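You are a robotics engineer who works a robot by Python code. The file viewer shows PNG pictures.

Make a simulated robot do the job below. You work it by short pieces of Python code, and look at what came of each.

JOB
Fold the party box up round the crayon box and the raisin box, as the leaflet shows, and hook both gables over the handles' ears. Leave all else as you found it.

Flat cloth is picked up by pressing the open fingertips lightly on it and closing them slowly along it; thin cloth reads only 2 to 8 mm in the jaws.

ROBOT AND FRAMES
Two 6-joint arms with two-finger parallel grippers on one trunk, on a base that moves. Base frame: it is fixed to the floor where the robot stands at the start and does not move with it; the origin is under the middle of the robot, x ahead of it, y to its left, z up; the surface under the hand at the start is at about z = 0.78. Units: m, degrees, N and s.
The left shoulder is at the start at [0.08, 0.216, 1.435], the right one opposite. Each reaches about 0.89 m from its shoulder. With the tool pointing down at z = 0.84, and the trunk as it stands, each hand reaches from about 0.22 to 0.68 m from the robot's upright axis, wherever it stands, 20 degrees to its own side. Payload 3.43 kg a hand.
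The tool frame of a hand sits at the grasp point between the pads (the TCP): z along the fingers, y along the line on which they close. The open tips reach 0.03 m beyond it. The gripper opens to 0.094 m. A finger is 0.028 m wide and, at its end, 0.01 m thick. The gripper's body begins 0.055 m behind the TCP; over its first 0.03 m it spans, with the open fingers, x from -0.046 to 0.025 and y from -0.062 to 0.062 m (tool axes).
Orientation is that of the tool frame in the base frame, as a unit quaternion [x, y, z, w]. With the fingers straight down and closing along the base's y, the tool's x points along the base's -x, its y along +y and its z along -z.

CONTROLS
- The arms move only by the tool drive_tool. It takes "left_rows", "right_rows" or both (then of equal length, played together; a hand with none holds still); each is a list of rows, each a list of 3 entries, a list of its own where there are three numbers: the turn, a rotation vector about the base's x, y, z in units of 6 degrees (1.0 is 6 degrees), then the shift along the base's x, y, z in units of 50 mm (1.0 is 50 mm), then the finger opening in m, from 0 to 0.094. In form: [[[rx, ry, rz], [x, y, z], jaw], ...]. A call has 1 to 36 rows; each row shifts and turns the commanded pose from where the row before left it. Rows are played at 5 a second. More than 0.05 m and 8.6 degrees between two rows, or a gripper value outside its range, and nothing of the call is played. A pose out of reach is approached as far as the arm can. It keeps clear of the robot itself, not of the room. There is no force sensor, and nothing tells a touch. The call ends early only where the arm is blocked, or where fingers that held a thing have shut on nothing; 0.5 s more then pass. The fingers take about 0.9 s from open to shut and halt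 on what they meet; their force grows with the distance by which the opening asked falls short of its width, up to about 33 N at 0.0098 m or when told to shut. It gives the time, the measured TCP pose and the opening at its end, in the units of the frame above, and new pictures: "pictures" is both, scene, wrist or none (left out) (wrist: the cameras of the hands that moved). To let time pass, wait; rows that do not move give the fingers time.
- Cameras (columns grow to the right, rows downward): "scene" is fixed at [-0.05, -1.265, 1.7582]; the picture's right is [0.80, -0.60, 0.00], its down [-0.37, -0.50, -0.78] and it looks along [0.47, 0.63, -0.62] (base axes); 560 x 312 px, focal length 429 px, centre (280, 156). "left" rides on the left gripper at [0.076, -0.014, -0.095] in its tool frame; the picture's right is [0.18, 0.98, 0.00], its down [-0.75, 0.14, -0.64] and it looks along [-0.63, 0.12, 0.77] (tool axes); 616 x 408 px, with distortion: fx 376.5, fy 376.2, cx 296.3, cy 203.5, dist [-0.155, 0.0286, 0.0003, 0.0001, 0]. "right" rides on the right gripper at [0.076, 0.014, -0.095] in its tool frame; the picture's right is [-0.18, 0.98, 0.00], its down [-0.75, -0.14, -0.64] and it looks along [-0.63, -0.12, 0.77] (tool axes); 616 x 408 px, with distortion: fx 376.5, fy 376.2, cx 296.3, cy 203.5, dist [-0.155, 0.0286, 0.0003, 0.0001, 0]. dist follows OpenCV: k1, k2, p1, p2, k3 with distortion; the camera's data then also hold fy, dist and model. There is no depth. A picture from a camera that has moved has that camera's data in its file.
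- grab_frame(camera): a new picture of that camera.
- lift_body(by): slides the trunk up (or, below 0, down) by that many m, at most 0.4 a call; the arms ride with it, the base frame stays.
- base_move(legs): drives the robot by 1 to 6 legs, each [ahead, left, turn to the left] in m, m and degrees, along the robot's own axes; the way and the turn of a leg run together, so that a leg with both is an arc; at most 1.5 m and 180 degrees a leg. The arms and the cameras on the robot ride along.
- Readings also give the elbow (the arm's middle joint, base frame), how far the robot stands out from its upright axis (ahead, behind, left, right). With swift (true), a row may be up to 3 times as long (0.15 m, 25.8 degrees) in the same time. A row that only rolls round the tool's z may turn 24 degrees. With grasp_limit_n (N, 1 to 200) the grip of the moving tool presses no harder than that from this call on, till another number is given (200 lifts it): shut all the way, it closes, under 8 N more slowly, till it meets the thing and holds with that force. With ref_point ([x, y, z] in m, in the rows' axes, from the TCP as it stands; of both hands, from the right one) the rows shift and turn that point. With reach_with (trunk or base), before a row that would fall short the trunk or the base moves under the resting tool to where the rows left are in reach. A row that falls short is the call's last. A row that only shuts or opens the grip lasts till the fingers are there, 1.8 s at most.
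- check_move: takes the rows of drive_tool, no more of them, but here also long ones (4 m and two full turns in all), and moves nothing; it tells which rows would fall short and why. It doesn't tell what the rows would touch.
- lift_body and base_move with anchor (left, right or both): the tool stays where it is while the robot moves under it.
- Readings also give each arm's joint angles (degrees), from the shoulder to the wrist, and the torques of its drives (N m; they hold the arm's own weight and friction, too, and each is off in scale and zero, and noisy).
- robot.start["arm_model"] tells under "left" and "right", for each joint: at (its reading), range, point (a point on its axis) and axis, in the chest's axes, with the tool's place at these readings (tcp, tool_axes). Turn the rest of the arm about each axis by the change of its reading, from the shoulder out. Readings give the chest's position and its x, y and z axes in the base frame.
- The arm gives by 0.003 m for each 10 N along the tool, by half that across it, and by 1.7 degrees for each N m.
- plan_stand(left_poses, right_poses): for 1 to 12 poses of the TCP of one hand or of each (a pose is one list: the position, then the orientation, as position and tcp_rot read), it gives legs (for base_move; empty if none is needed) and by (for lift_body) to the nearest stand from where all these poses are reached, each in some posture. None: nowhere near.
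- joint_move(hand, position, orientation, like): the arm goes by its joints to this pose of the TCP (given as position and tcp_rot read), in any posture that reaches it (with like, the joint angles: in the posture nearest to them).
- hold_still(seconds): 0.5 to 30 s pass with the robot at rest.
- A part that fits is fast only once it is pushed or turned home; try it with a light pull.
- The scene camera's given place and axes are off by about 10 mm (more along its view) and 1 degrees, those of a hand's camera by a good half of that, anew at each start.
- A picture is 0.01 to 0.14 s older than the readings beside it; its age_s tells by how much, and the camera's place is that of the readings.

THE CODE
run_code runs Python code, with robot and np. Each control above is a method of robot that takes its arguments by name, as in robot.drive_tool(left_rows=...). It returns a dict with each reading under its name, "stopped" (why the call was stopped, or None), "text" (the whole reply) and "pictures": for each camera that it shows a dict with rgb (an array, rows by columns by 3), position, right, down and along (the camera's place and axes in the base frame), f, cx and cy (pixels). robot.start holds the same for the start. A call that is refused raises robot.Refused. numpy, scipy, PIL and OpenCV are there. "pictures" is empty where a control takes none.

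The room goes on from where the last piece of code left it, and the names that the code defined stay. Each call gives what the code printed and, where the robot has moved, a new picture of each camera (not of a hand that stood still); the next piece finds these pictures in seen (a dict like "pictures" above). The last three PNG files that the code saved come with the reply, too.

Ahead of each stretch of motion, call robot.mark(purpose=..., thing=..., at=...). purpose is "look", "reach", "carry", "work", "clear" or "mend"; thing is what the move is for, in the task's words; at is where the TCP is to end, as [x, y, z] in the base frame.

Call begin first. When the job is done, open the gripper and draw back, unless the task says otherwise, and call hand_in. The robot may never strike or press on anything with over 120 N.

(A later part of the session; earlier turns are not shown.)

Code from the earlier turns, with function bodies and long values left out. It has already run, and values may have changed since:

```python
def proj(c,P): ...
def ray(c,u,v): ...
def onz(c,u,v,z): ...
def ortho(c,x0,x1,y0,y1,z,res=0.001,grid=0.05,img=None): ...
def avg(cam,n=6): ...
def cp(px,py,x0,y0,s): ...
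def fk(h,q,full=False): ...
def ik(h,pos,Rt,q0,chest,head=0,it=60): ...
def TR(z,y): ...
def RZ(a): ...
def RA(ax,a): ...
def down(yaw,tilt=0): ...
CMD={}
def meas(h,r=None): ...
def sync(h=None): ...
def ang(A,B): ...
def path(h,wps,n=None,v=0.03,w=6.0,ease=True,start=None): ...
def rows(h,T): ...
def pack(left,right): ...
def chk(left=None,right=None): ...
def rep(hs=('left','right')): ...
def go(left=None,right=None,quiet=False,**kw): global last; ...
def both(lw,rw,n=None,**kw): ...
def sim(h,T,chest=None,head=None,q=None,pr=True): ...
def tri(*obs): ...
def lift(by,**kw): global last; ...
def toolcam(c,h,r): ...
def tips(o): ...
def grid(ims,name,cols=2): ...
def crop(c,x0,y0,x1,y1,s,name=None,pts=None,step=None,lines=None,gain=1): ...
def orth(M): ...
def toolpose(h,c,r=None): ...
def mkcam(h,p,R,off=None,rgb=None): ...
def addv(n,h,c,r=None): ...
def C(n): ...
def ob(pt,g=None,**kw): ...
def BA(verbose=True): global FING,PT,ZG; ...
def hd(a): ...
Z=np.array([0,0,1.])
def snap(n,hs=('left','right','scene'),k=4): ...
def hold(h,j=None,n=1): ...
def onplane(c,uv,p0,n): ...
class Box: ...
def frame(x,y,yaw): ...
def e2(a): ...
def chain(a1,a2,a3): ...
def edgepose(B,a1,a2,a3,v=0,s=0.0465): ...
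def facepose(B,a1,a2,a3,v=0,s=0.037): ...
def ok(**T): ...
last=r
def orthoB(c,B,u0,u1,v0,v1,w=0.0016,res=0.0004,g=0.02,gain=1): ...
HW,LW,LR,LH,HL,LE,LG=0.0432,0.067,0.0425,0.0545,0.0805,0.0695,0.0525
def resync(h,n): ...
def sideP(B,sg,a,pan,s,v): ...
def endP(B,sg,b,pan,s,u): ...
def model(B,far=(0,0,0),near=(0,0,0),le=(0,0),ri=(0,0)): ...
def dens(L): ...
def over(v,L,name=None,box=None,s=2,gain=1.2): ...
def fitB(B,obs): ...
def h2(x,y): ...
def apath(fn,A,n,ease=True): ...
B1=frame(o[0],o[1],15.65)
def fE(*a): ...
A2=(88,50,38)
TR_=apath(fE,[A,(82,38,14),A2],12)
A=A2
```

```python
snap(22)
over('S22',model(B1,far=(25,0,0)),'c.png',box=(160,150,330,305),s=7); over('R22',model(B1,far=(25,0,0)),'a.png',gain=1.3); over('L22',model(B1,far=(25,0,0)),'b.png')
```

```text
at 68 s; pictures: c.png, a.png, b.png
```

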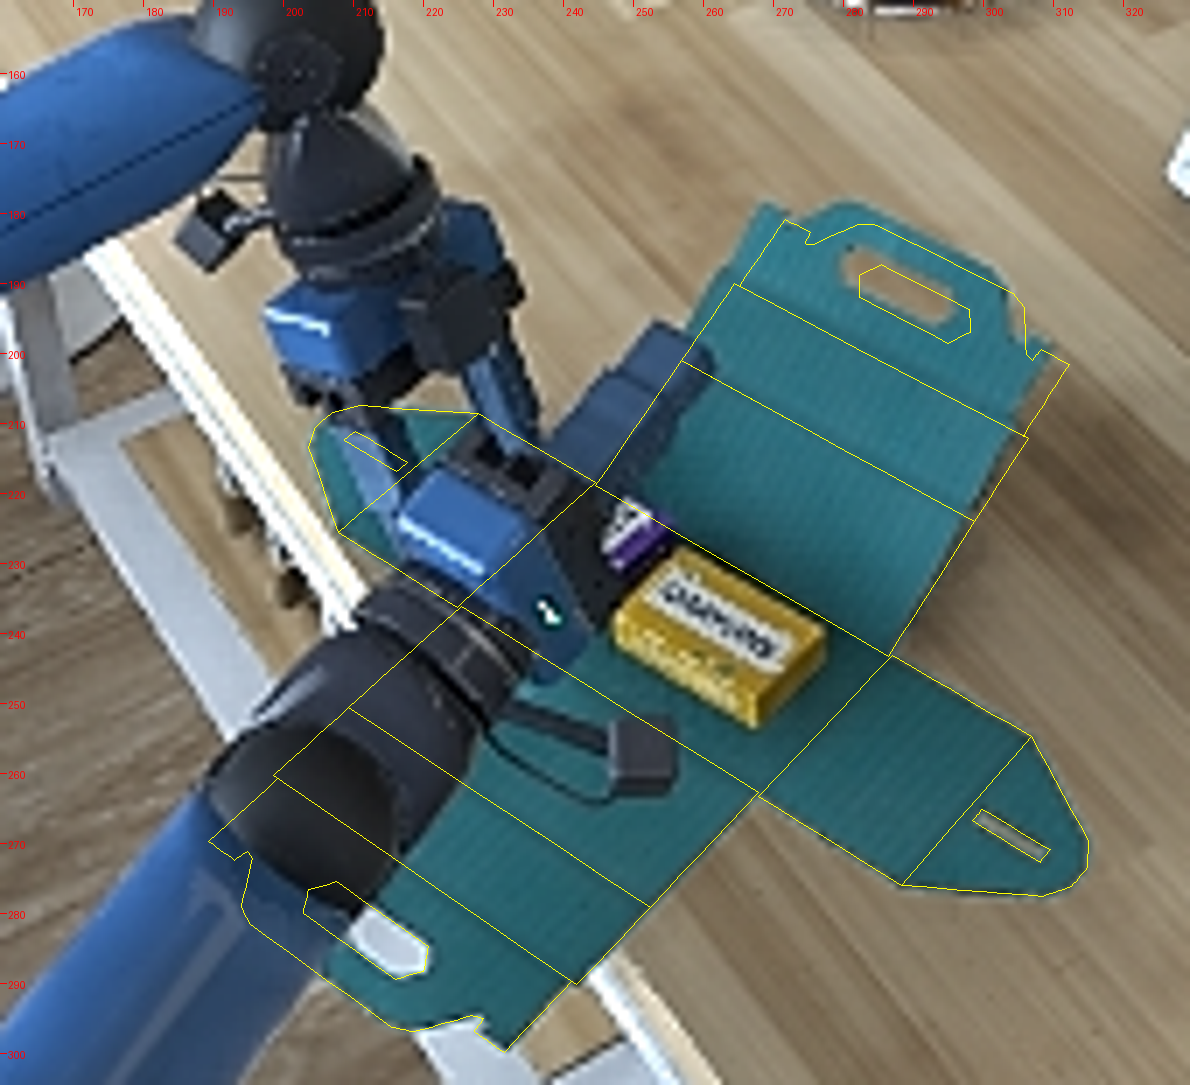

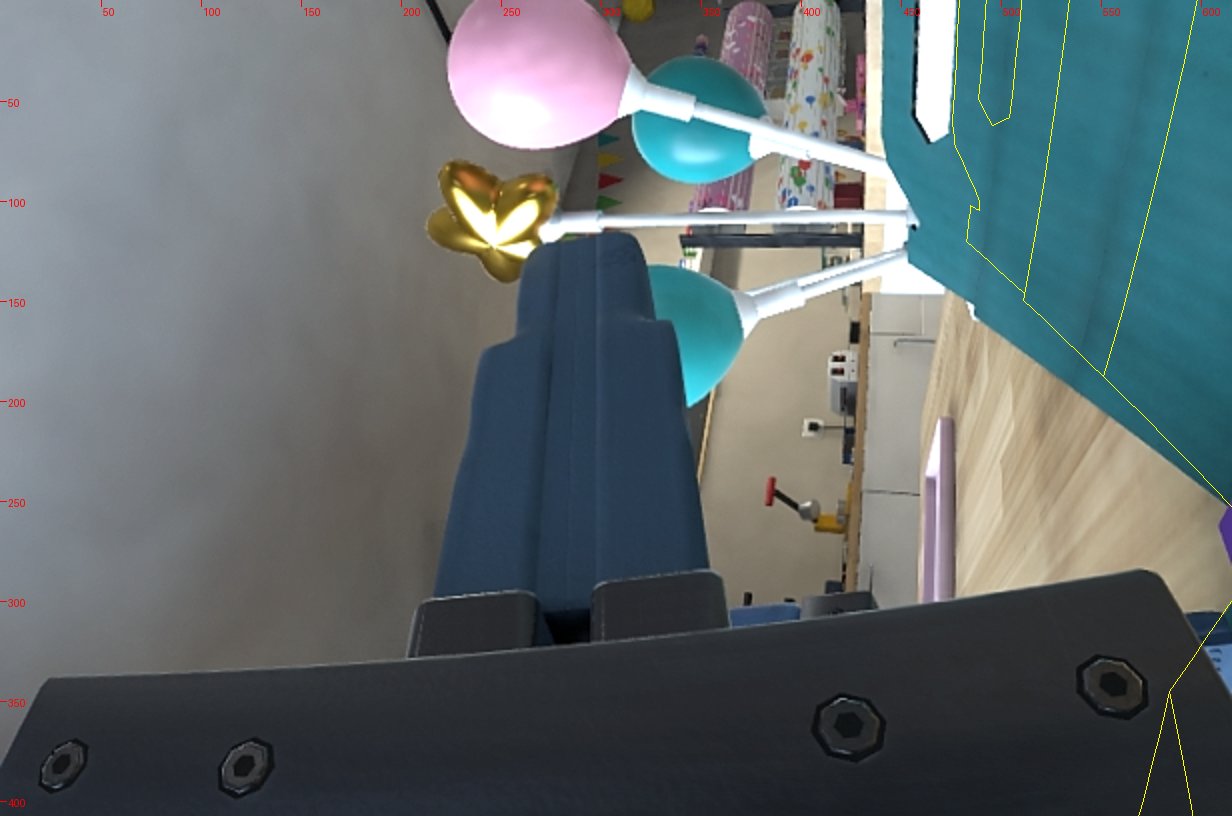

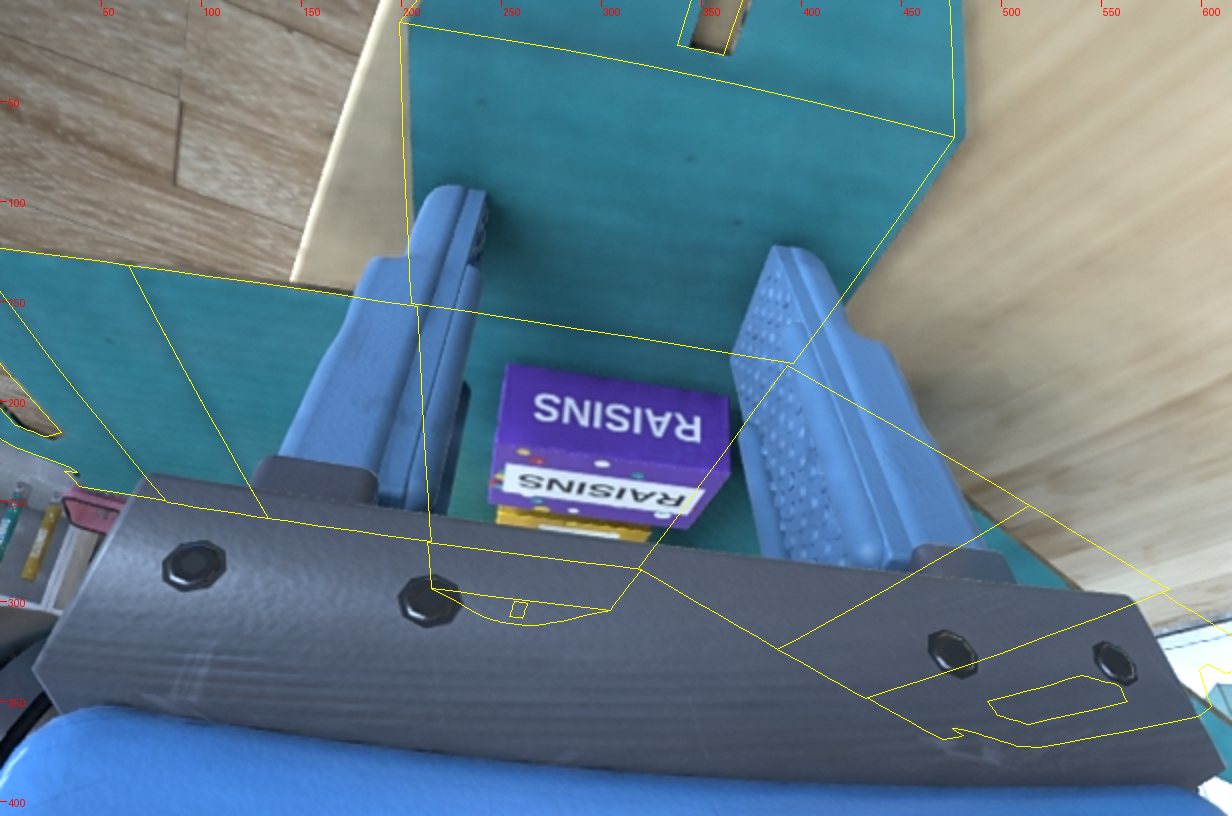

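```python
BAL={}
BAL['pinkR']=tri((C('S1'),(321,80)),(C('R22'),(266,31)))[0]
BAL['teal']=tri((C('S1'),(260,91)),(C('R1'),(85,283)),(C('R22'),(328,170)))[0]
print(BAL)
def hook(B,h,sg,a,pt,beta,v,depth,op,sc=LH,jaw=None):
    k,hb,ph=chain(*a); c=hb+sc*e2(ph)-0.0009*e2(ph+90)
    t=e2(pt); n=e2(pt+90); q=c-depth*t+op/2*n
    t3=np.array([sg*t[0],0,t[1]]); n3=np.array([sg*n[0],0,n[1]]); d=1 if h=='right' else -1
    z=-t3*np.cos(np.radians(beta))+np.array([0,d,0])*np.sin(np.radians(beta))
    R=B.R@TR(z,n3*sg*d)
    return [B.P(sg*q[0],v,q[1])-0.03*R[:,2],R,op if jaw is None else jaw]
def pinch(B,h,sg,a,beta,v,stip,jaw=0): return hook(B,h,sg,a,a[0]+a[1]-a[2],beta,v,LH-stip,0.0018,jaw=jaw)
fN=lambda a1,a2,a3,pt,op: hook(B1,'right',-1,(a1,a2,a3),pt,10,-0.008,0.044,op/1000)
k0=fN(0,0,0,45,66); k0b=[k0[0]+B1.R@np.array([-0.005,0,-0.005]),k0[1],k0[2]]
pre=[k0b[0]-0.06*k0[1][:,2],k0[1],0.066]
for dz in [0.08,0.11]:
    ch=np.array(last['chest position'])+[0,0,dz]
    s0=[CMD['right'][0]+dz*Z,CMD['right'][1],0]
    T=path('right',[pre,k0b],start=s0)+apath(fN,[(0,0,0,45,66),(20,11,-5,60,42),(48,26,-12,86,14)],16)+apath(lambda *a:pinch(B1,'right',-1,a,10,-0.008,0.0105),[(48,26,-12),(75,30,12),(85,55,50),(90,90,90)],16)
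    Q,E,PP=sim('right',T,chest=ch)
    for q,p in list(zip(Q,PP))[::4]: print(q.round(),p[2],p[4])
    fF=lambda a1,a2,a3,pt,op: hook(B1,'left',1,(a1,a2,a3),pt,45,0.045,0.018,op/1000,sc=0.04)
    T=apath(fF,[(33,0,0,80,40),(64,17,-8,89,12)],10)+apath(lambda *a:pinch(B1,'left',1,a,45,0.045,0.022),[(64,17,-8),(75,30,12),(85,55,50),(90,90,90)],16)
    Q,E,PP=sim('left',T,chest=ch); print('balloon',np.linalg.norm(PP[:,4]-BAL['teal'],axis=1).min())
```

```text
{'pinkR': array([ 0.7711, -0.3974,  1.1032]), 'teal': array([ 0.6467, -0.2412,  1.0258])}
right maxerr 0.0154 min [ -50.  -52.    0.   98. -147. -115. -115.] max [-13.   9.   0. 127.  26. -11.  56.] step 68.0 elbow zmin 1.021 end [ -17.    9.    0.   98.   10. -106.  -86.]
[ -32.  -24.    0.  104. -147.  -30.   56.] [-0.086  -0.7983  1.0397] [ 0.1716 -0.6345  0.9445]
[ -39.  -43.    0.  115. -125.  -26.   40.] [-0.157  -0.8749  1.0935] [ 0.0683 -0.6895  0.9627]
[-48. -52.   0. 119. -84. -24.   8.] [-0.1613 -0.9321  1.1312] [ 0.0239 -0.7222  0.9767]
[ -13.  -48.    0.  118.   26.  -26. -115.] [-0.2274 -0.7945  1.1163] [ 0.0508 -0.7266  0.9739]
[ -21.  -38.    0.  108.   16.  -24. -100.] [-0.172  -0.8061  1.0783] [ 0.0931 -0.7052  0.9308]
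[-20. -38.   0. 117.  11. -41. -95.] [-0.1712 -0.8019  1.0769] [ 0.1163 -0.6986  0.9821]
[-18. -32.   0. 126.   9. -68. -91.] [-0.1384 -0.7864  1.0569] [ 0.1647 -0.685   1.0452]
[-17. -18.   0. 126.  10. -94. -87.] [-0.0621 -0.7596  1.0292] [ 0.2364 -0.6649  1.0935]
[ -17.   -7.    0.  121.   10. -109.  -85.] [ 0.0037 -0.7387  1.021 ] [ 0.2962 -0.6482  1.1132]
[ -17.    4.    0.  111.   11. -115.  -83.] [ 0.0714 -0.7181  1.0263] [ 0.3615 -0.63    1.1278]
[ -17.    7.    0.  107.   11. -113.  -84.] [ 0.0874 -0.7133  1.0296] [ 0.3802 -0.6247  1.1226]
[ -17.    8.    0.  102.   11. -109.  -85.] [ 0.0964 -0.7107  1.0318] [ 0.3944 -0.6207  1.1049]
[ -17.    9.    0.   98.   10. -106.  -86.] [ 0.1006 -0.7094  1.033 ] [ 0.4019 -0.6186  1.0897]
left maxerr 0.0001 min [-11.  -4.   0.  66.  39. -86. -72.] max [ -2.  22.   0. 106.  46. -79. -62.] step 4.0 elbow zmin 1.021 end [-11.  -4.   0. 104.  40. -79. -64.]
balloon 0.17074496876968545
right maxerr 0.0004 min [ -50.  -50.    0.   93. -147. -113. -120.] max [-13.   8.   0. 122.  31.  -8.  57.] step 75.0 elbow zmin 1.051 end [ -17.    8.    0.   93.   10. -101.  -87.]
[ -32.  -24.    0.  103. -147.  -30.   57.] [-0.0854 -0.7979  1.0695] [ 0.1716 -0.6345  0.9723]
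[ -39.  -42.    0.  112. -129.  -27.   44.] [-0.1533 -0.8719  1.1199] [ 0.0683 -0.6895  0.979 ]
[-48. -50.   0. 114. -91. -24.  16.] [-0.1561 -0.9251  1.1525] [ 0.0239 -0.7223  0.983 ]
[ -13.  -46.    0.  112.   31.  -22. -120.] [-0.2168 -0.7918  1.1368] [ 0.0508 -0.7266  0.9743]
[ -21.  -36.    0.  101.   19.  -20. -104.] [-0.1601 -0.8015  1.1005] [ 0.0931 -0.7052  0.9308]
[-20. -36.   0. 111.  13. -37. -97.] [-0.1629 -0.7989  1.1015] [ 0.1163 -0.6986  0.9821]
[-18. -31.   0. 120.  10. -62. -92.] [-0.1361 -0.7856  1.0858] [ 0.1647 -0.685   1.0452]
[-17. -19.   0. 121.  10. -88. -88.] [-0.0667 -0.7611  1.0602] [ 0.2364 -0.6649  1.0935]
[ -17.   -8.    0.  116.   10. -103.  -86.] [-0.0035 -0.7409  1.0512] [ 0.2962 -0.6482  1.1132]
[ -17.    3.    0.  107.   11. -113.  -84.] [ 0.0635 -0.7205  1.055 ] [ 0.3615 -0.6299  1.1275]
[ -17.    6.    0.  103.   11. -108.  -85.] [ 0.0804 -0.7154  1.0581] [ 0.3802 -0.6247  1.1226]
[ -17.    7.    0.   97.   10. -104.  -86.] [ 0.0912 -0.7122  1.0605] [ 0.3944 -0.6207  1.1049]
[ -17.    8.    0.   93.   10. -101.  -87.] [ 0.0969 -0.7105  1.062 ] [ 0.4019 -0.6186  1.0897]
left maxerr 0.0001 min [-11.  -4.   0.  59.  40. -82. -77.] max [ -2.  23.   0. 101.  46. -74. -65.] step 5.0 elbow zmin 1.051 end [-11.  -4.   0.  98.  41. -74. -68.]
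balloon 0.1707171810272919
at 68 s; pictures: none, as the robot has not moved
```

```python
robot.mark(purpose='reach',thing='party box near handle',at=(CMD['right'][0]+0.09*Z).tolist())
lift(0.09,anchor='left'); snap(23); resync('left',23); resync('right',23)
over('L23',model(B1,far=(33,0,0)),'b.png')
```

```text
None [-0.0692, -0.522, 1.3957]
left p [ 0.3551 -0.461   0.8147] err mm [0. 0. 0.] rot [0. 0. 0.] open 0.0523 q [-15.0, -2.7, 0.0, 95.0, 17.7, -82.3, -61.0] tq [0.45, 6.4, 0.09, 6.64, 0.09, -0.08, 0.01]
right p [ 0.3834 -0.5701  1.0094] err mm [0. 0. 0.] rot [0. 0. 0.] open 0.0001 q [-31.8, -20.4, 0.0, 100.5, -148.4, -31.0, 57.3] tq [-1.3, 0.77, 0.05, 8.02, -0.34, -0.95, -0.1]
left resync by [0.8 0.4 0.4]
right resync by [-0.2 -0.2 -0.5]
at 70 s; pictures: scene, right, b.png
```

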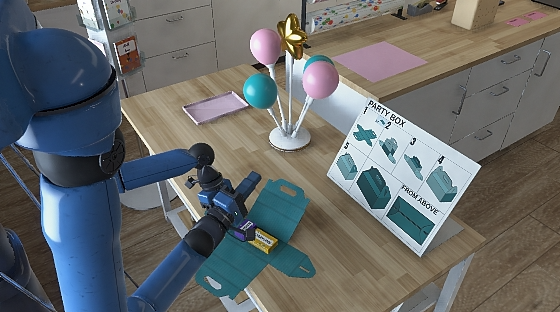

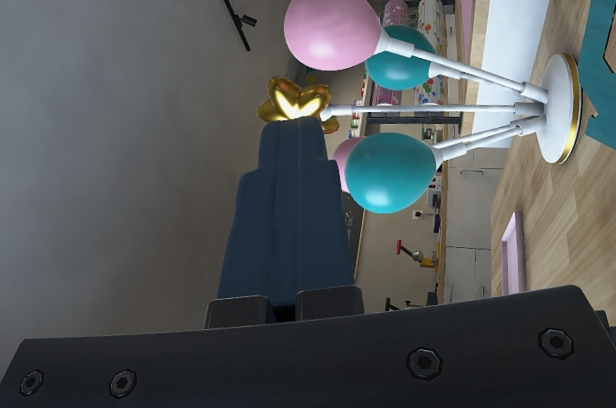

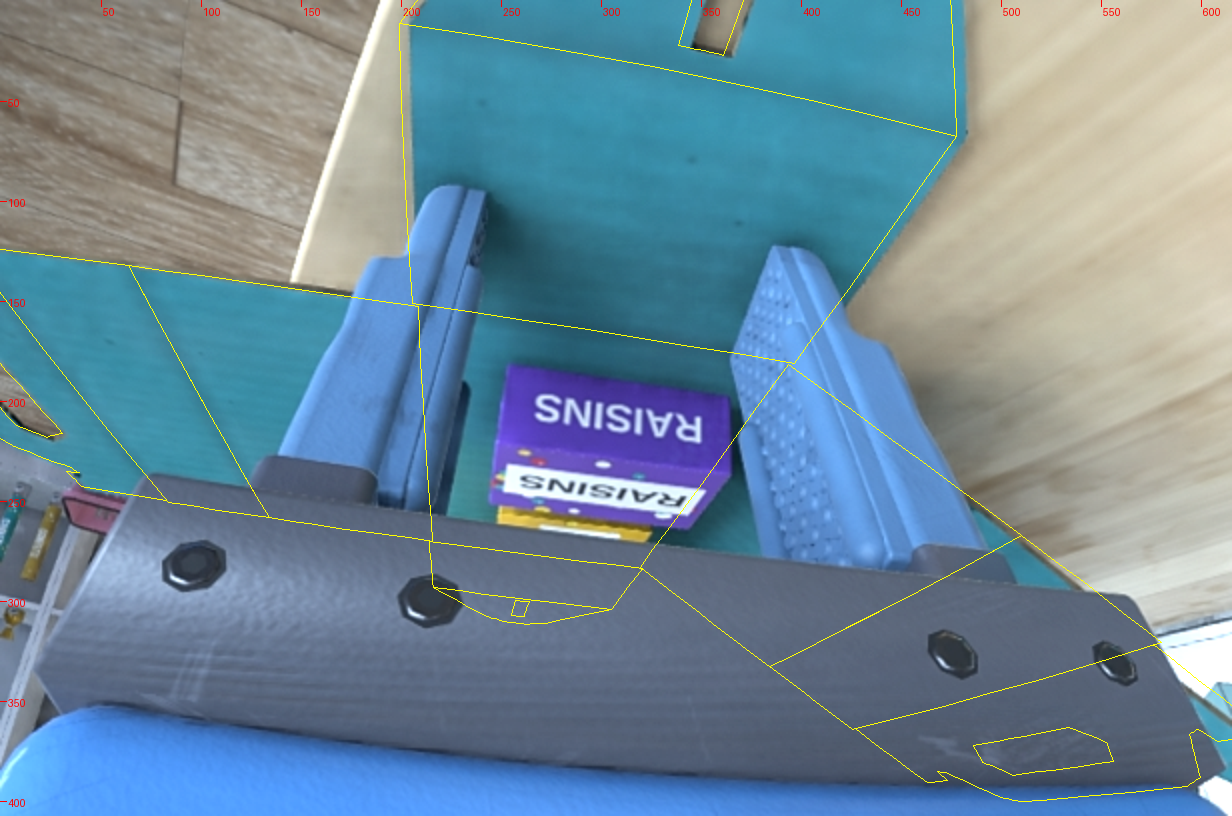

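```python
BAL['teal']=tri((C('S1'),(260,91)),(C('R1'),(85,283)),(C('R23'),(388,172)))[0]; print(BAL)
def jpath(h,goal,n,qg=None):
    ch=np.array(last['chest position']); hdg=last['robot x, y, heading'][2]
    q0=ik(h,CMD[h][0],CMD[h][1],last[h+'_joint angles'],ch,hdg)[0]; q1,e,_=ik(h,goal[0],goal[1],q0 if qg is None else qg,ch,hdg); assert e<1e-3,e
    out=[]
    for t in np.arange(1,n+1)/n:
        s=0.5*t+0.5*(3*t*t-2*t**3); p,R=fk(h,q0+(q1-q0)*s); out.append([ch+RZ(hdg)@p,orth(RZ(hdg)@R),CMD[h][2]+(goal[2]-CMD[h][2])*min(1,1.5*t)])
    out[-1]=list(goal); return out
sh=np.array([0.036,-0.04,0]); o=B1.o+0.9*sh; B2=frame(o[0],o[1],15.65)
fN=lambda a1,a2,a3,pt,op: hook(B2,'right',-1,(a1,a2,a3),pt,10,-0.008,0.044,op/1000)
k0=fN(0,0,0,47,72); pre=[k0[0]+B2.R@np.array([-0.006,0,-0.006])-0.058*k0[1][:,2],k0[1],0.072]
CMD['left'][2]=0.052; CMD['right'][2]=0.0
TR_=jpath('right',pre,20,qg=[-20,-40,0,110,-10,-25,-80])
print(np.array([B2.R.T@(x[0]-B2.o) for x in TR_]))
p0=CMD['left'][0].copy(); p0[2]=0.8118
TL=path('left',[(p0,)],n=3); TL+=path('left',[(p0+sh,)],n=12,start=TL[-1])
ok(left=TL,right=TR_)
robot.mark(purpose='reach',thing='party box near handle',at=pre[0].tolist())
go(left=TL,right=TR_); snap(24)
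over('R24',model(B2,far=(33,0,0)),'a.png'); over('L24',model(B2,far=(33,0,0)),'b.png')
```

```text
{'pinkR': array([ 0.7711, -0.3974,  1.1032]), 'teal': array([ 0.646 , -0.242 ,  1.0272])}
[[-0.0287  0.0265  0.2245]
 [-0.0319  0.0027  0.2178]
 [-0.0375 -0.0239  0.2083]
 [-0.0461 -0.0521  0.1956]
 [-0.0582 -0.0799  0.1796]
 [-0.0739 -0.1056  0.1605]
 [-0.0928 -0.1273  0.1388]
 [-0.114  -0.1434  0.1154]
 [-0.1364 -0.1526  0.0916]
 [-0.1586 -0.1546  0.069 ]
 [-0.179  -0.1496  0.0488]
 [-0.1963 -0.1386  0.0324]
 [-0.2098 -0.1232  0.0208]
 [-0.219  -0.1052  0.0142]
 [-0.2241 -0.0865  0.0128]
 [-0.2258 -0.0687  0.0157]
 [-0.2248 -0.053   0.0222]
 [-0.2223 -0.0402  0.0309]
 [-0.2191 -0.0303  0.0405]
 [-0.216  -0.0233  0.0497]]
left maxerr 0.0001 min [-19.  -3.   0.  86.  17. -82. -62.] max [-15.   5.   0.  95.  18. -79. -58.] step 1.0 elbow zmin 1.032 end [-19.   5.   0.  86.  17. -79. -58.]
right maxerr 0.0001 min [ -30.  -41.    0.  100. -144.  -48. -145.] max [ 15. -21.   0. 115.  41. -32.  52.] step 13.0 elbow zmin 1.044 end [  15.  -41.    0.  115.   41.  -48. -145.]
Traceback (most recent call last):
  File "code43", line 18, in <module>
    ok(left=TL,right=TR_)
    ~~^^^^^^^^^^^^^^^^^^^
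  File "code21", line 5, in ok
    if 'every row is in reach' not in r['text']: raise RuntimeError(r['text'])
                                                 ^^^^^^^^^^^^^^^^^^^^^^^^^^^^^
RuntimeError: right hand would fall short: row 20 (row 20: the arm would meet the robot's body; short by 0.007 m and 2.0 degrees; the last pose is in reach with the trunk moved by 0.05 m; with reach_with the robot looks for a place from which the rows are in reach)
at 70 s; pictures: scene
```

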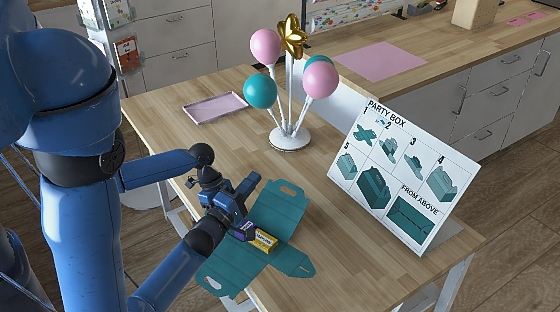

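```python
sh=np.array([0.04,-0.025,0]); o=B1.o+0.9*sh; B2=frame(o[0],o[1],15.65)
fN=lambda a1,a2,a3,pt,op: hook(B2,'right',-1,(a1,a2,a3),pt,0,-0.005,0.044,op/1000)
k0=fN(0,0,0,48,72); pre=[k0[0]+B2.R@np.array([-0.006,0,-0.006])-0.058*k0[1][:,2],k0[1],0.072]
TR_=jpath('right',pre,18,qg=[-20,-40,0,110,-10,-25,-80])
print(np.array([B2.R.T@(x[0]-B2.o) for x in TR_]))
TL=path('left',[(p0,)],n=3); TL+=path('left',[(p0+sh,)],n=12,start=TL[-1])
ok(left=TL,right=TR_)
lowest=min((x[0]+x[1]@np.array([0,x[2]/2+0.01,0.03]))[2] for x in TR_); print(lowest)
assert lowest>0.778
robot.mark(purpose='reach',thing='party box near handle',at=pre[0].tolist())
go(left=TL,right=TR_); snap(24)
over('R24',model(B2,far=(33,0,0)),'a.png'); over('L24',model(B2,far=(33,0,0)),'b.png')
```

```text
[[-0.0373  0.0257  0.225 ]
 [-0.0414  0.0154  0.2193]
 [-0.0466  0.0038  0.2118]
 [-0.0531 -0.0082  0.2023]
 [-0.0609 -0.0201  0.1908]
 [-0.0702 -0.031   0.1774]
 [-0.0808 -0.0403  0.1626]
 [-0.0928 -0.0474  0.1468]
 [-0.106  -0.0519  0.1306]
 [-0.12   -0.0535  0.1148]
 [-0.1344 -0.0523  0.1   ]
 [-0.149  -0.0485  0.0868]
 [-0.1632 -0.0427  0.0756]
 [-0.1767 -0.0354  0.0667]
 [-0.189  -0.0273  0.0599]
 [-0.1998 -0.0191  0.0553]
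 [-0.2088 -0.0114  0.0523]
 [-0.2159 -0.005   0.0507]]
left maxerr 0.0000 min [-17.  -3.   0.  86.  18. -82. -62.] max [-15.   5.   0.  95.  18. -80. -60.] step 1.0 elbow zmin 1.032 end [-17.   5.   0.  86.  18. -80. -60.]
right maxerr 0.0001 min [ -32.  -41.    0.  101. -145.  -35.  -66.] max [-30. -21.   0. 117. -17. -31.  54.] step 9.0 elbow zmin 1.044 end [-30. -41.   0. 117. -17. -35. -66.]
0.7776127214930949
Traceback (most recent call last):
  File "code44", line 10, in <module>
    assert lowest>0.778
           ^^^^^^^^^^^^
AssertionError
at 70 s; pictures: scene
```

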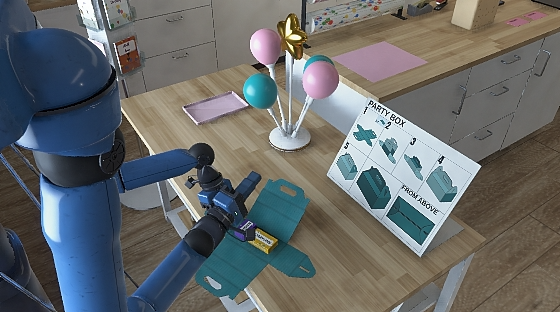

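```python
pre[0]=pre[0]+0.02*Z
TR_=jpath('right',pre,18,qg=[-20,-40,0,110,-10,-25,-80])
print([round(min((x[0]+x[1]@np.array([sx,x[2]/2+0.01,0.03]))[2] for sx in(-.014,.014)),3) for x in TR_])
ok(left=TL,right=TR_)
robot.mark(purpose='reach',thing='party box near handle',at=pre[0].tolist())
go(left=TL,right=TR_); snap(24)
over('R24',model(B2,far=(33,0,0)),'a.png'); over('L24',model(B2,far=(33,0,0)),'b.png')
```

```text
[np.float64(1.002), np.float64(0.993), np.float64(0.983), np.float64(0.971), np.float64(0.956), np.float64(0.939), np.float64(0.92), np.float64(0.9), np.float64(0.88), np.float64(0.86), np.float64(0.842), np.float64(0.826), np.float64(0.816), np.float64(0.808), np.float64(0.803), np.float64(0.799), np.float64(0.798), np.float64(0.798)]
left maxerr 0.0000 min [-17.  -3.   0.  86.  18. -82. -62.] max [-15.   5.   0.  95.  18. -80. -60.] step 1.0 elbow zmin 1.032 end [-17.   5.   0.  86.  18. -80. -60.]
right maxerr 0.0000 min [ -32.  -42.    0.  101. -145.  -38.  -67.] max [-30. -21.   0. 121. -15. -31.  54.] step 9.0 elbow zmin 1.044 end [-30. -42.   0. 121. -15. -38. -67.]
t 74.5 chest [-0.0699, -0.5207, 1.3955]
left p [ 0.3947 -0.4842  0.8139] err mm [-1.2  1.4  2.1] rot [0.38 0.16 0.15] open 0.0522 q [-17.1, 4.6, 0.0, 86.7, 17.2, -80.9, -59.2] tq [-0.17, 8.04, 0.09, 4.52, 0.07, 0.86, 0.01]
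right p [ 0.2173 -0.6582  0.8509] err mm [-1.6 -1.2  0.2] rot [-0.27 -0.13 -0.17] open 0.0721 q [-30.0, -42.4, 0.0, 120.9, -16.1, -38.6, -66.4] tq [-1.61, -5.25, -0.07, 7.29, -0.2, 0.7, -0.1]
at 75 s; pictures: scene, right, left, a.png, b.png
```

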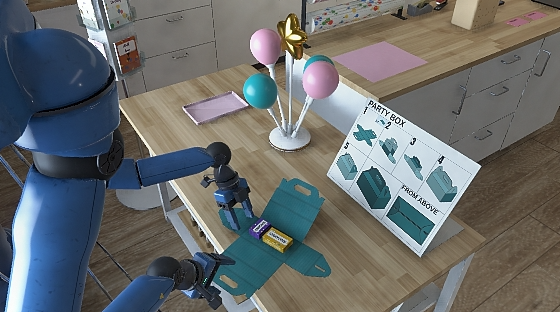

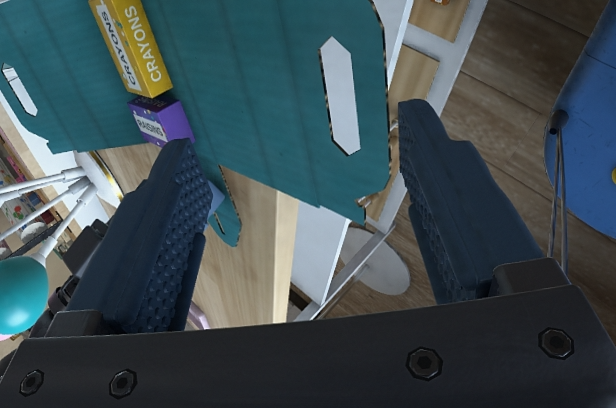

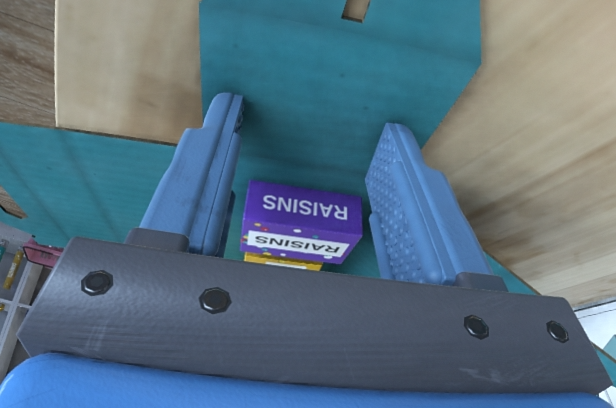

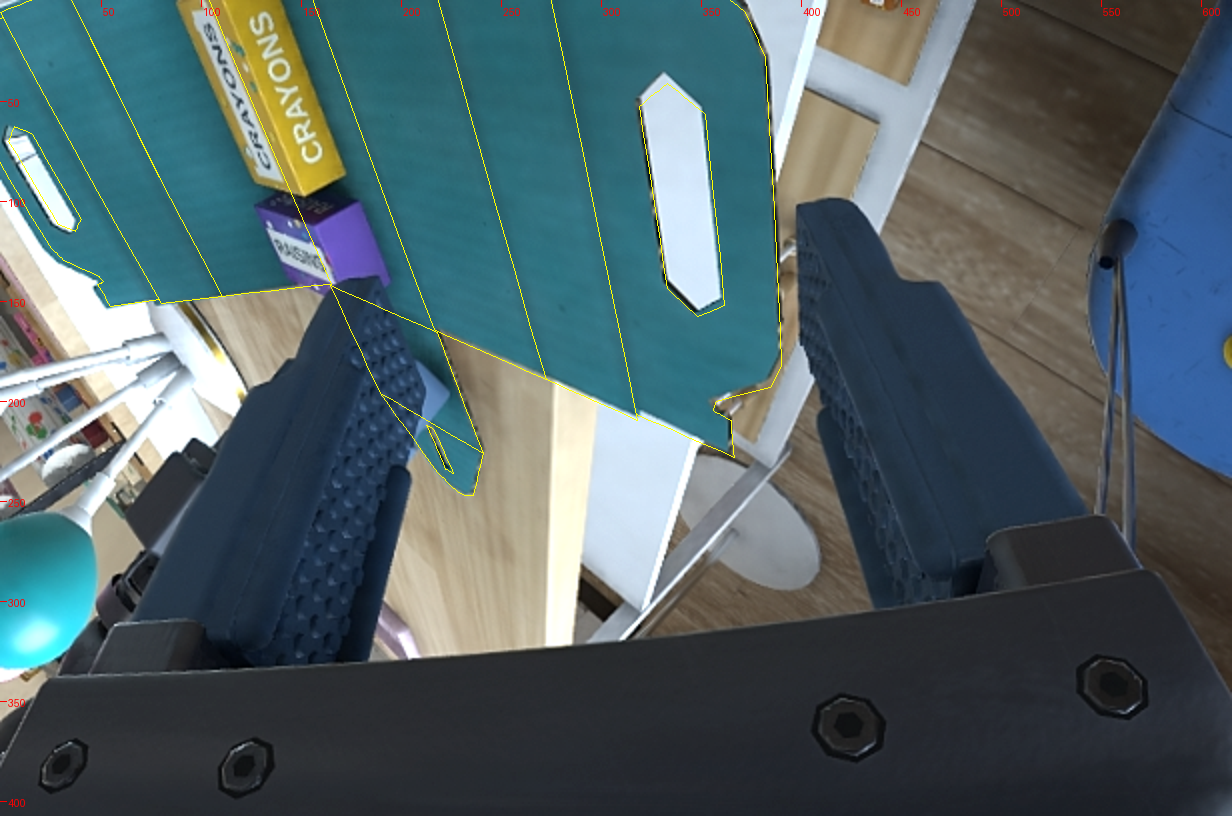

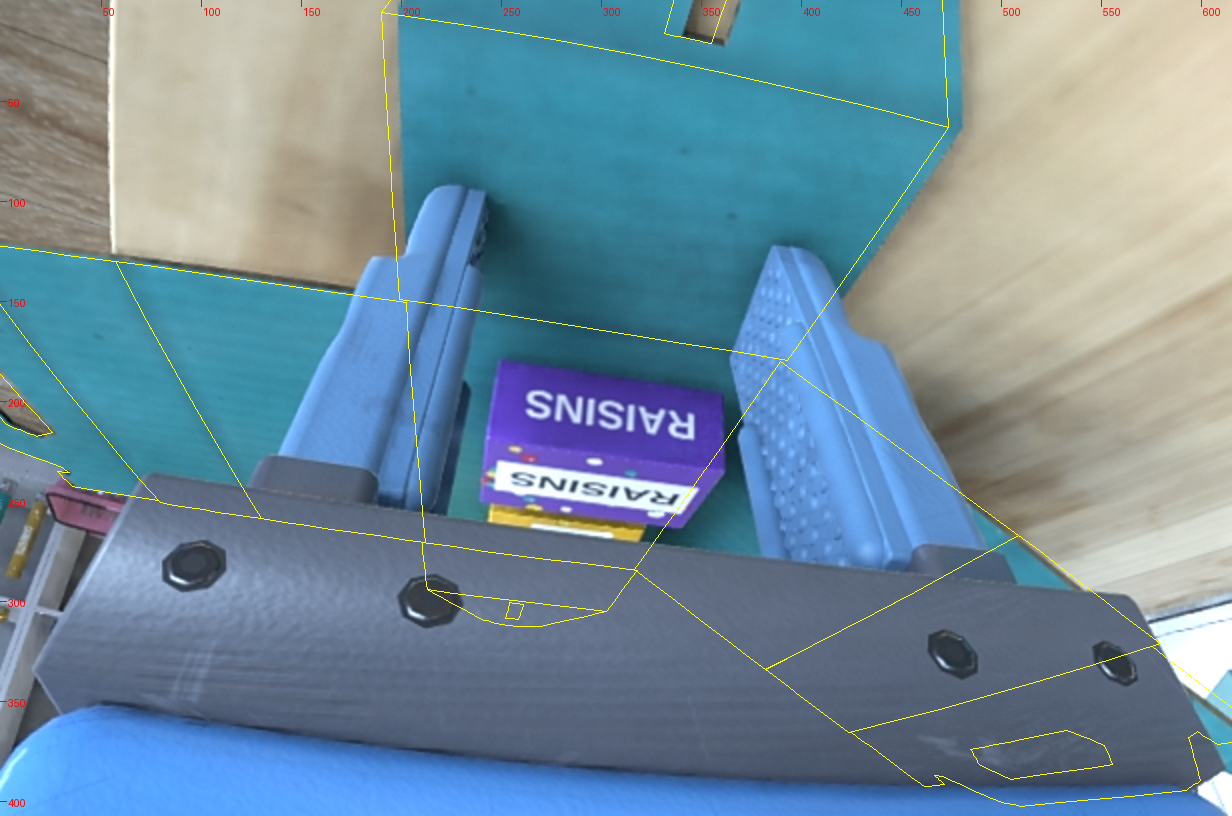

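```python
off=B2.R@np.array([-0.005,0,-0.005]); zt=k0[1][:,2]
TR_=path('right',[(k0[0]+off-0.05*zt,),(k0[0]+0.7*off-0.012*zt,),(k0[0],)],n=8)
A=(48,25,-12)
TR_+=apath(fN,[(0,0,0,48,72),(10,5.5,-2.5,54,60),(24,13,-6,64,42),A+(85,20)],18)
ok(right=TR_)
robot.mark(purpose='work',thing='party box near wall',at=TR_[-1][0].tolist())
go(right=TR_); snap(25); rep(['left'])
M=model(B2,far=(33,0,0),near=A)
over('R25',M,'a.png'); over('L25',M,'b.png'); over('S25',M,'c.png',box=(180,150,340,305),s=6)
```

```text
right maxerr 0.0001 min [ -29.  -42.    0.  106.  -15. -107.  -87.] max [-19.  -3.   0. 123.  -0. -33. -68.] step 6.0 elbow zmin 1.031 end [ -19.   -3.    0.  115.   -0. -107.  -87.]
t 80.0 chest [-0.0694, -0.5207, 1.3955]
right p [ 0.3355 -0.624   0.9138] err mm [0.1 0.3 1.4] rot [-0.33 -0.28  0.2 ] open 0.0217 q [-19.4, -3.1, 0.0, 115.4, -0.7, -107.3, -86.6] tq [-1.72, 5.84, -0.06, 6.93, -0.16, 0.09, -0.06]
left p [ 0.3956 -0.4857  0.8147] err mm [-0.3 -0.1  2.9] rot [0.13 0.09 0.41] open 0.0522 q [-17.1, 4.6, 0.0, 86.6, 17.2, -80.8, -59.0] tq [0.04, 6.89, 0.3, 4.92, -0.12, 0.49, -0.05]
at 80 s; pictures: scene, right, a.png, b.png, c.png
```

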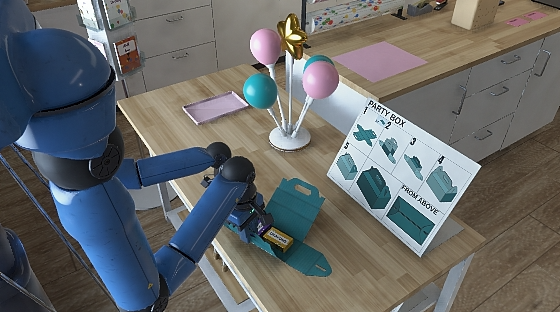

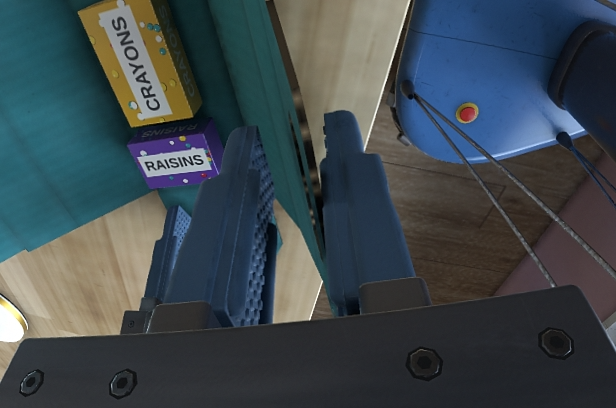

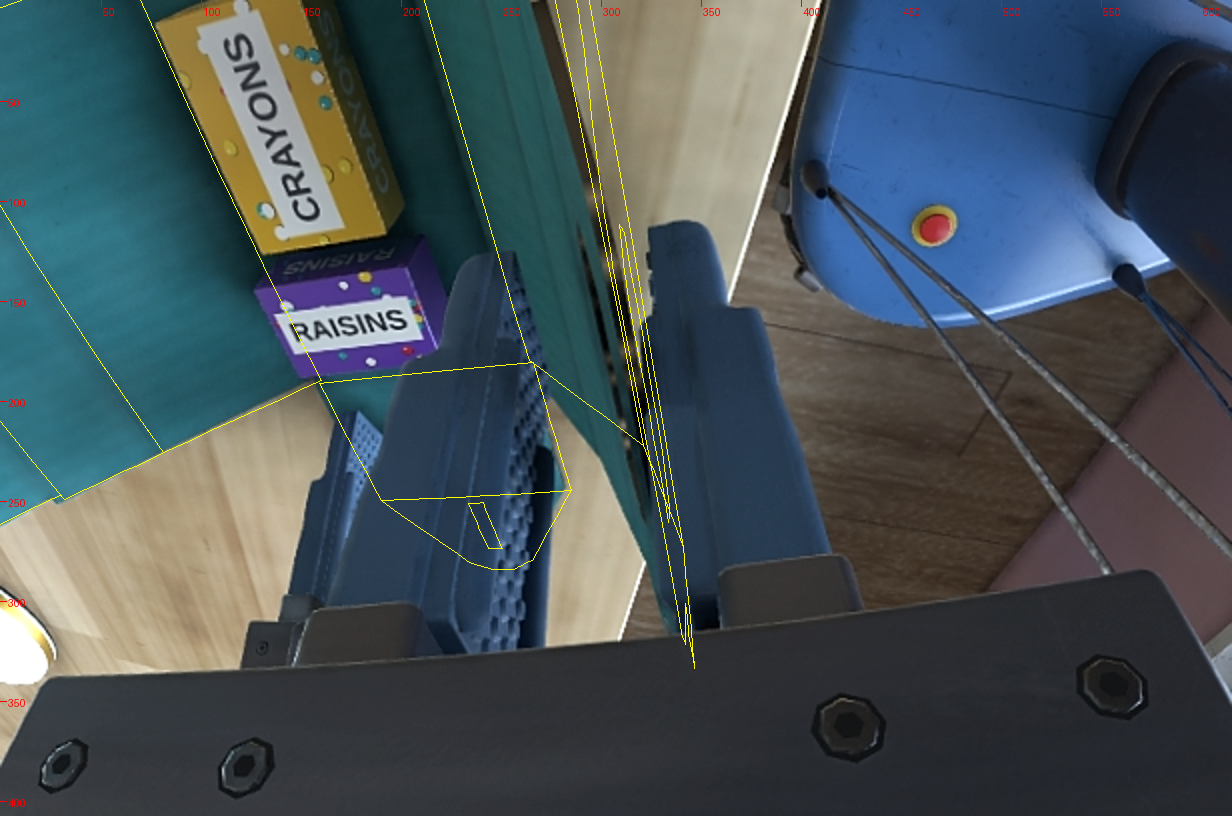

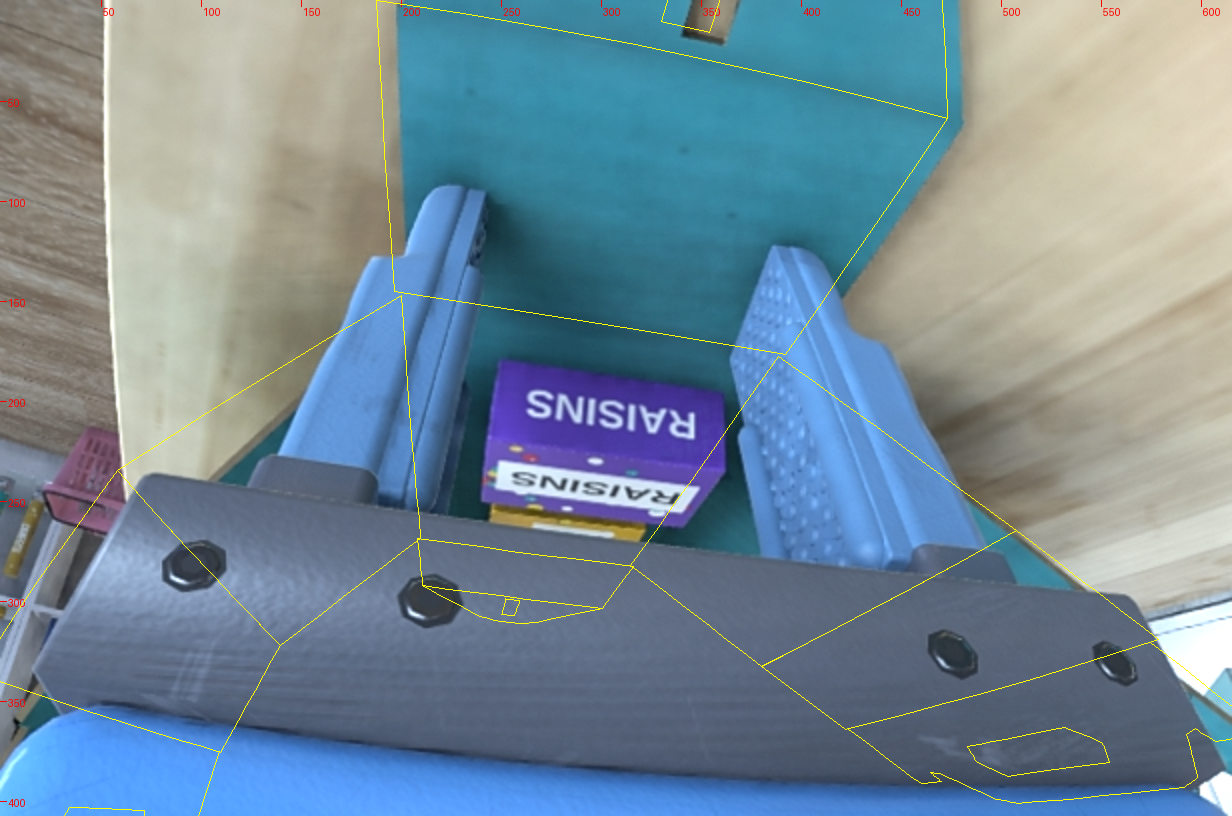

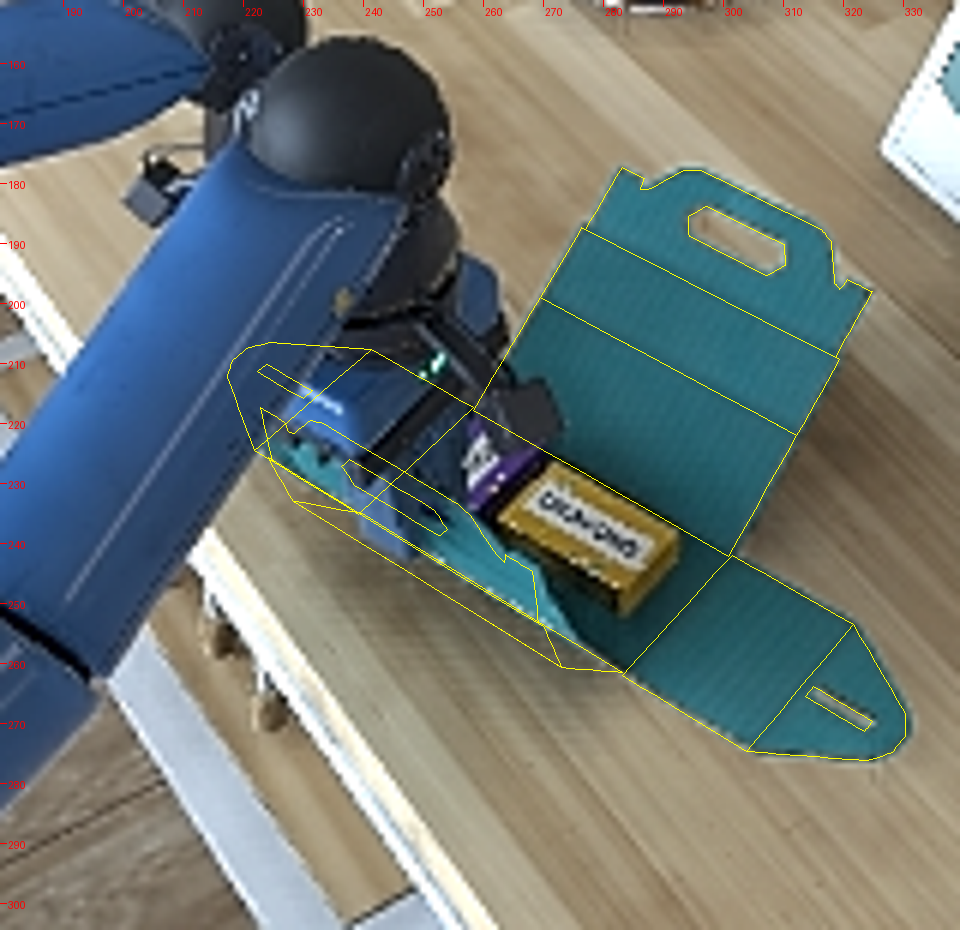

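```python
A=(58,15,-12)
x=hook(B2,'right',-1,A,85,0,-0.005,0.044,0.006); x[0]=x[0]-0.001*Z
TR_=path('right',[(x[0],x[1],0.0)],n=3)+[[x[0],x[1],0.0]]*3
ok(right=TR_)
go(right=TR_,grasp_limit_n=20); snap(26)
M=model(B2,far=(33,0,0),near=A)
over('R26',M,'a.png',gain=1.6); over('S26',M,'c.png',box=(210,190,310,275),s=10)
```

```text
right maxerr 0.0000 min [ -19.   -3.    0.  115.   -0. -108.  -87.] max [ -19.   -3.    0.  116.   -0. -107.  -87.] step 0.0 elbow zmin 1.032 end [ -19.   -3.    0.  116.   -0. -108.  -87.]
t 81.9 chest [-0.0703, -0.5208, 1.3947]
right p [ 0.3379 -0.6218  0.9183] err mm [0.3 1.9 0.5] rot [-0.18 -0.26  0.37] open 0.0057 q [-19.5, -2.4, 0.0, 115.6, -0.7, -108.1, -86.4] tq [-0.9, 7.18, -0.09, 7.34, -0.29, -0.4, -0.05]
at 82 s; pictures: scene, right, a.png, c.png
```

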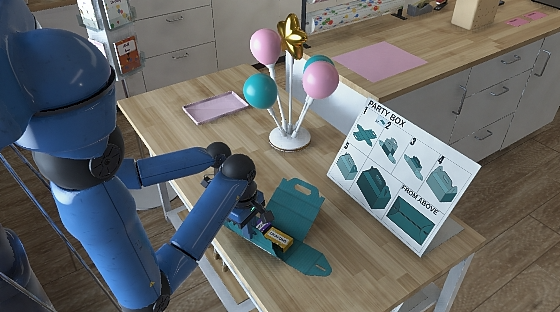

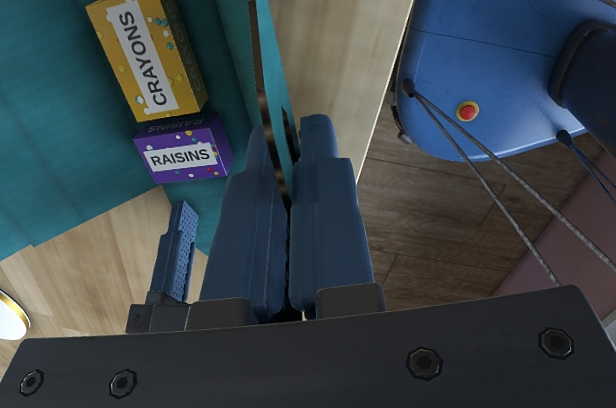

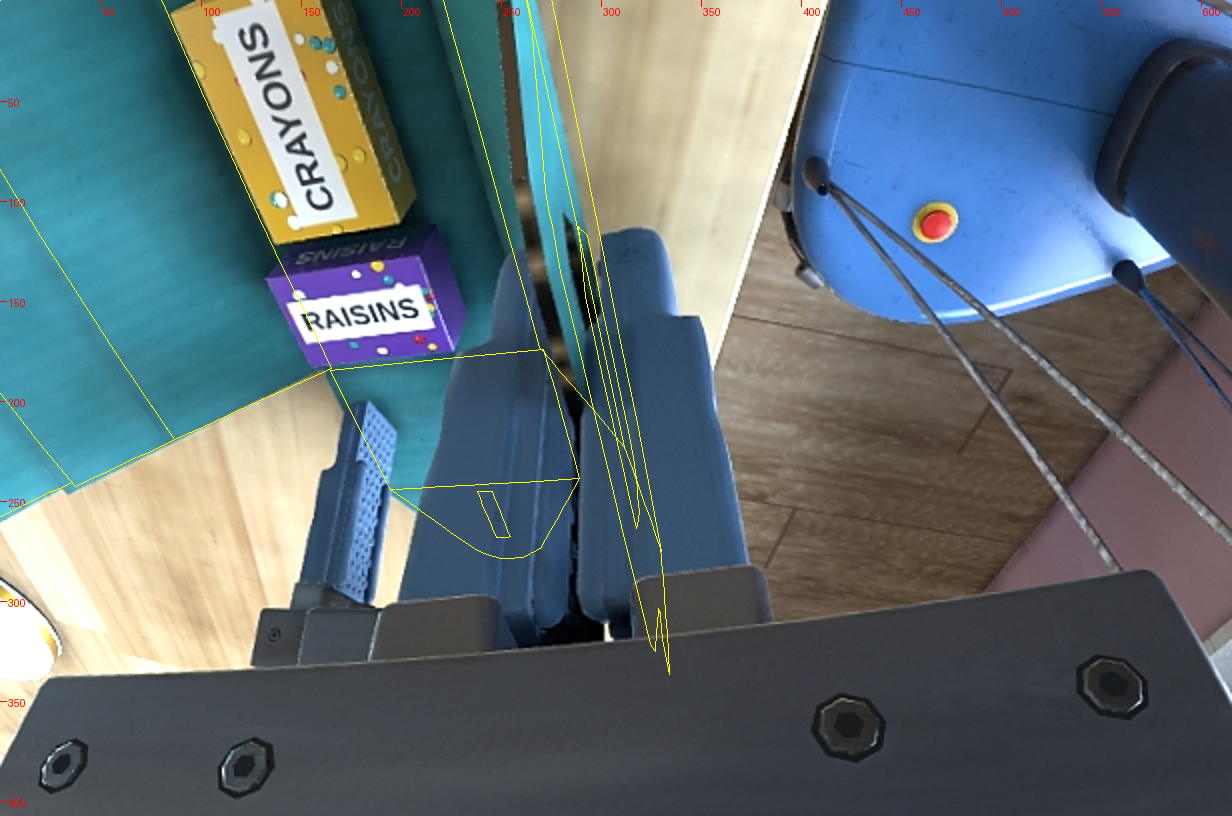

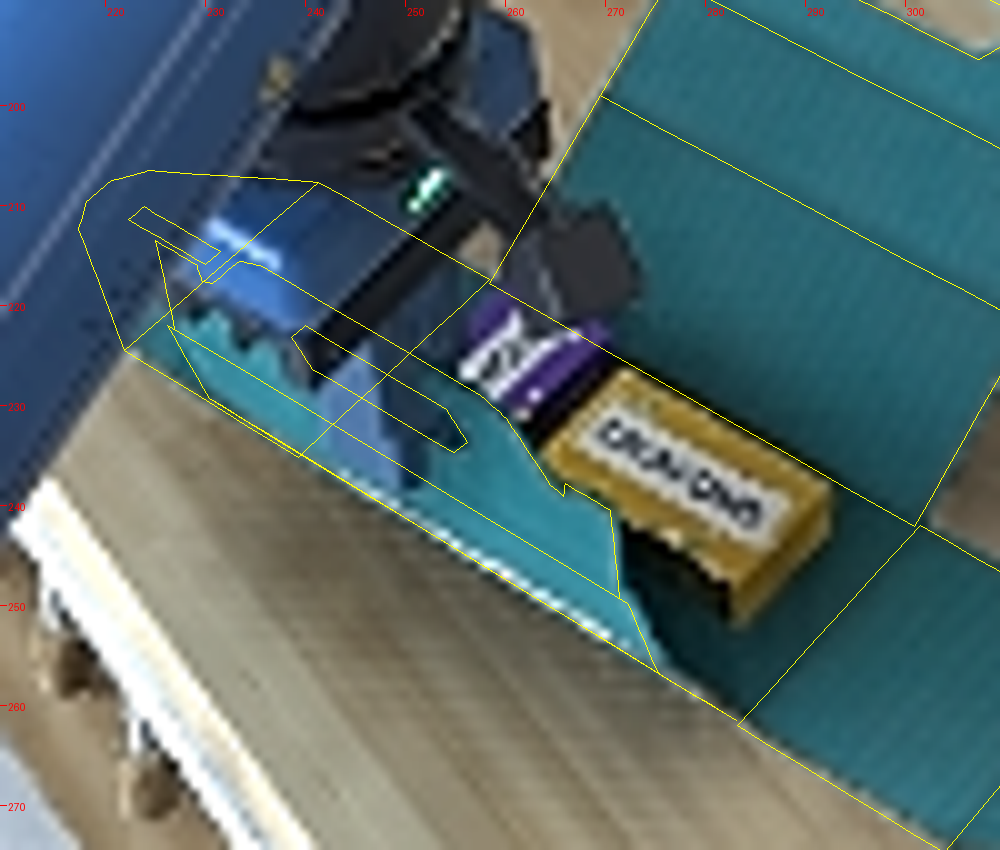

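```python
tcR=mkcam('right',np.zeros(3),np.eye(3)); tcL=mkcam('left',np.zeros(3),np.eye(3))
for uv in [h2(574,410),h2(511,0),h2(520,180)]: print(onplane(tcR,uv,[0.014,0,0],[1,0,0]),onplane(tcR,uv,[0,0,0],[0,1,0]))
def fP(*a):
    x=pinch(B2,'right',-1,a,0,-0.005,0.0105); x[0]=x[0]-0.001*Z; return x
print(fP(59,14,-12)[0],CMD['right'][0])
A=(62,46,18)
TR_=apath(fP,[(59,14,-12),(55,33,0),A],9)
ok(right=TR_)
robot.mark(purpose='work',thing='party box near roof and handle',at=fP(86,92,88)[0].tolist())
go(right=TR_); snap(27); rep(['left'])
M=model(B2,far=(33,0,0),near=A)
over('R27',M,'a.png',gain=1.6); over('S27',M,'c.png',box=(210,190,310,275),s=10)
```

```text
[ 0.014   0.0002 -0.0158] [ 0.0132  0.     -0.0148]
[ 0.014  -0.0357  0.2701] [ 0.0564 -0.      0.015 ]
[ 0.014  -0.0132  0.0602] [ 0.0424  0.     -0.0103]
[ 0.3366 -0.624   0.9182] [ 0.3376 -0.6237  0.9178]
right maxerr 0.0001 min [ -19.   -2.    0.  107.   -0. -113.  -87.] max [ -18.    5.    0.  115.    0. -109.  -87.] step 1.0 elbow zmin 1.031 end [ -18.    5.    0.  107.    0. -113.  -87.]
t 84.1 chest [-0.0714, -0.5212, 1.3948]
right p [ 0.3658 -0.6145  0.9228] err mm [-1.7  0.8  2.9] rot [-0.11  0.23  0.2 ] open 0.0057 q [-18.7, 5.4, 0.0, 107.7, 0.0, -113.3, -87.0] tq [-1.25, 7.92, 0.02, 4.75, -0.11, 0.72, -0.05]
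left p [ 0.3956 -0.4858  0.8147] err mm [-0.3 -0.2  2.9] rot [ 0.01 -0.1   0.34] open 0.0522 q [-17.1, 4.7, 0.0, 86.5, 17.2, -80.6, -59.1] tq [-0.19, 6.68, 0.16, 4.75, 0.14, 0.19, -0.08]
at 84 s; pictures: scene, right, a.png, c.png
```

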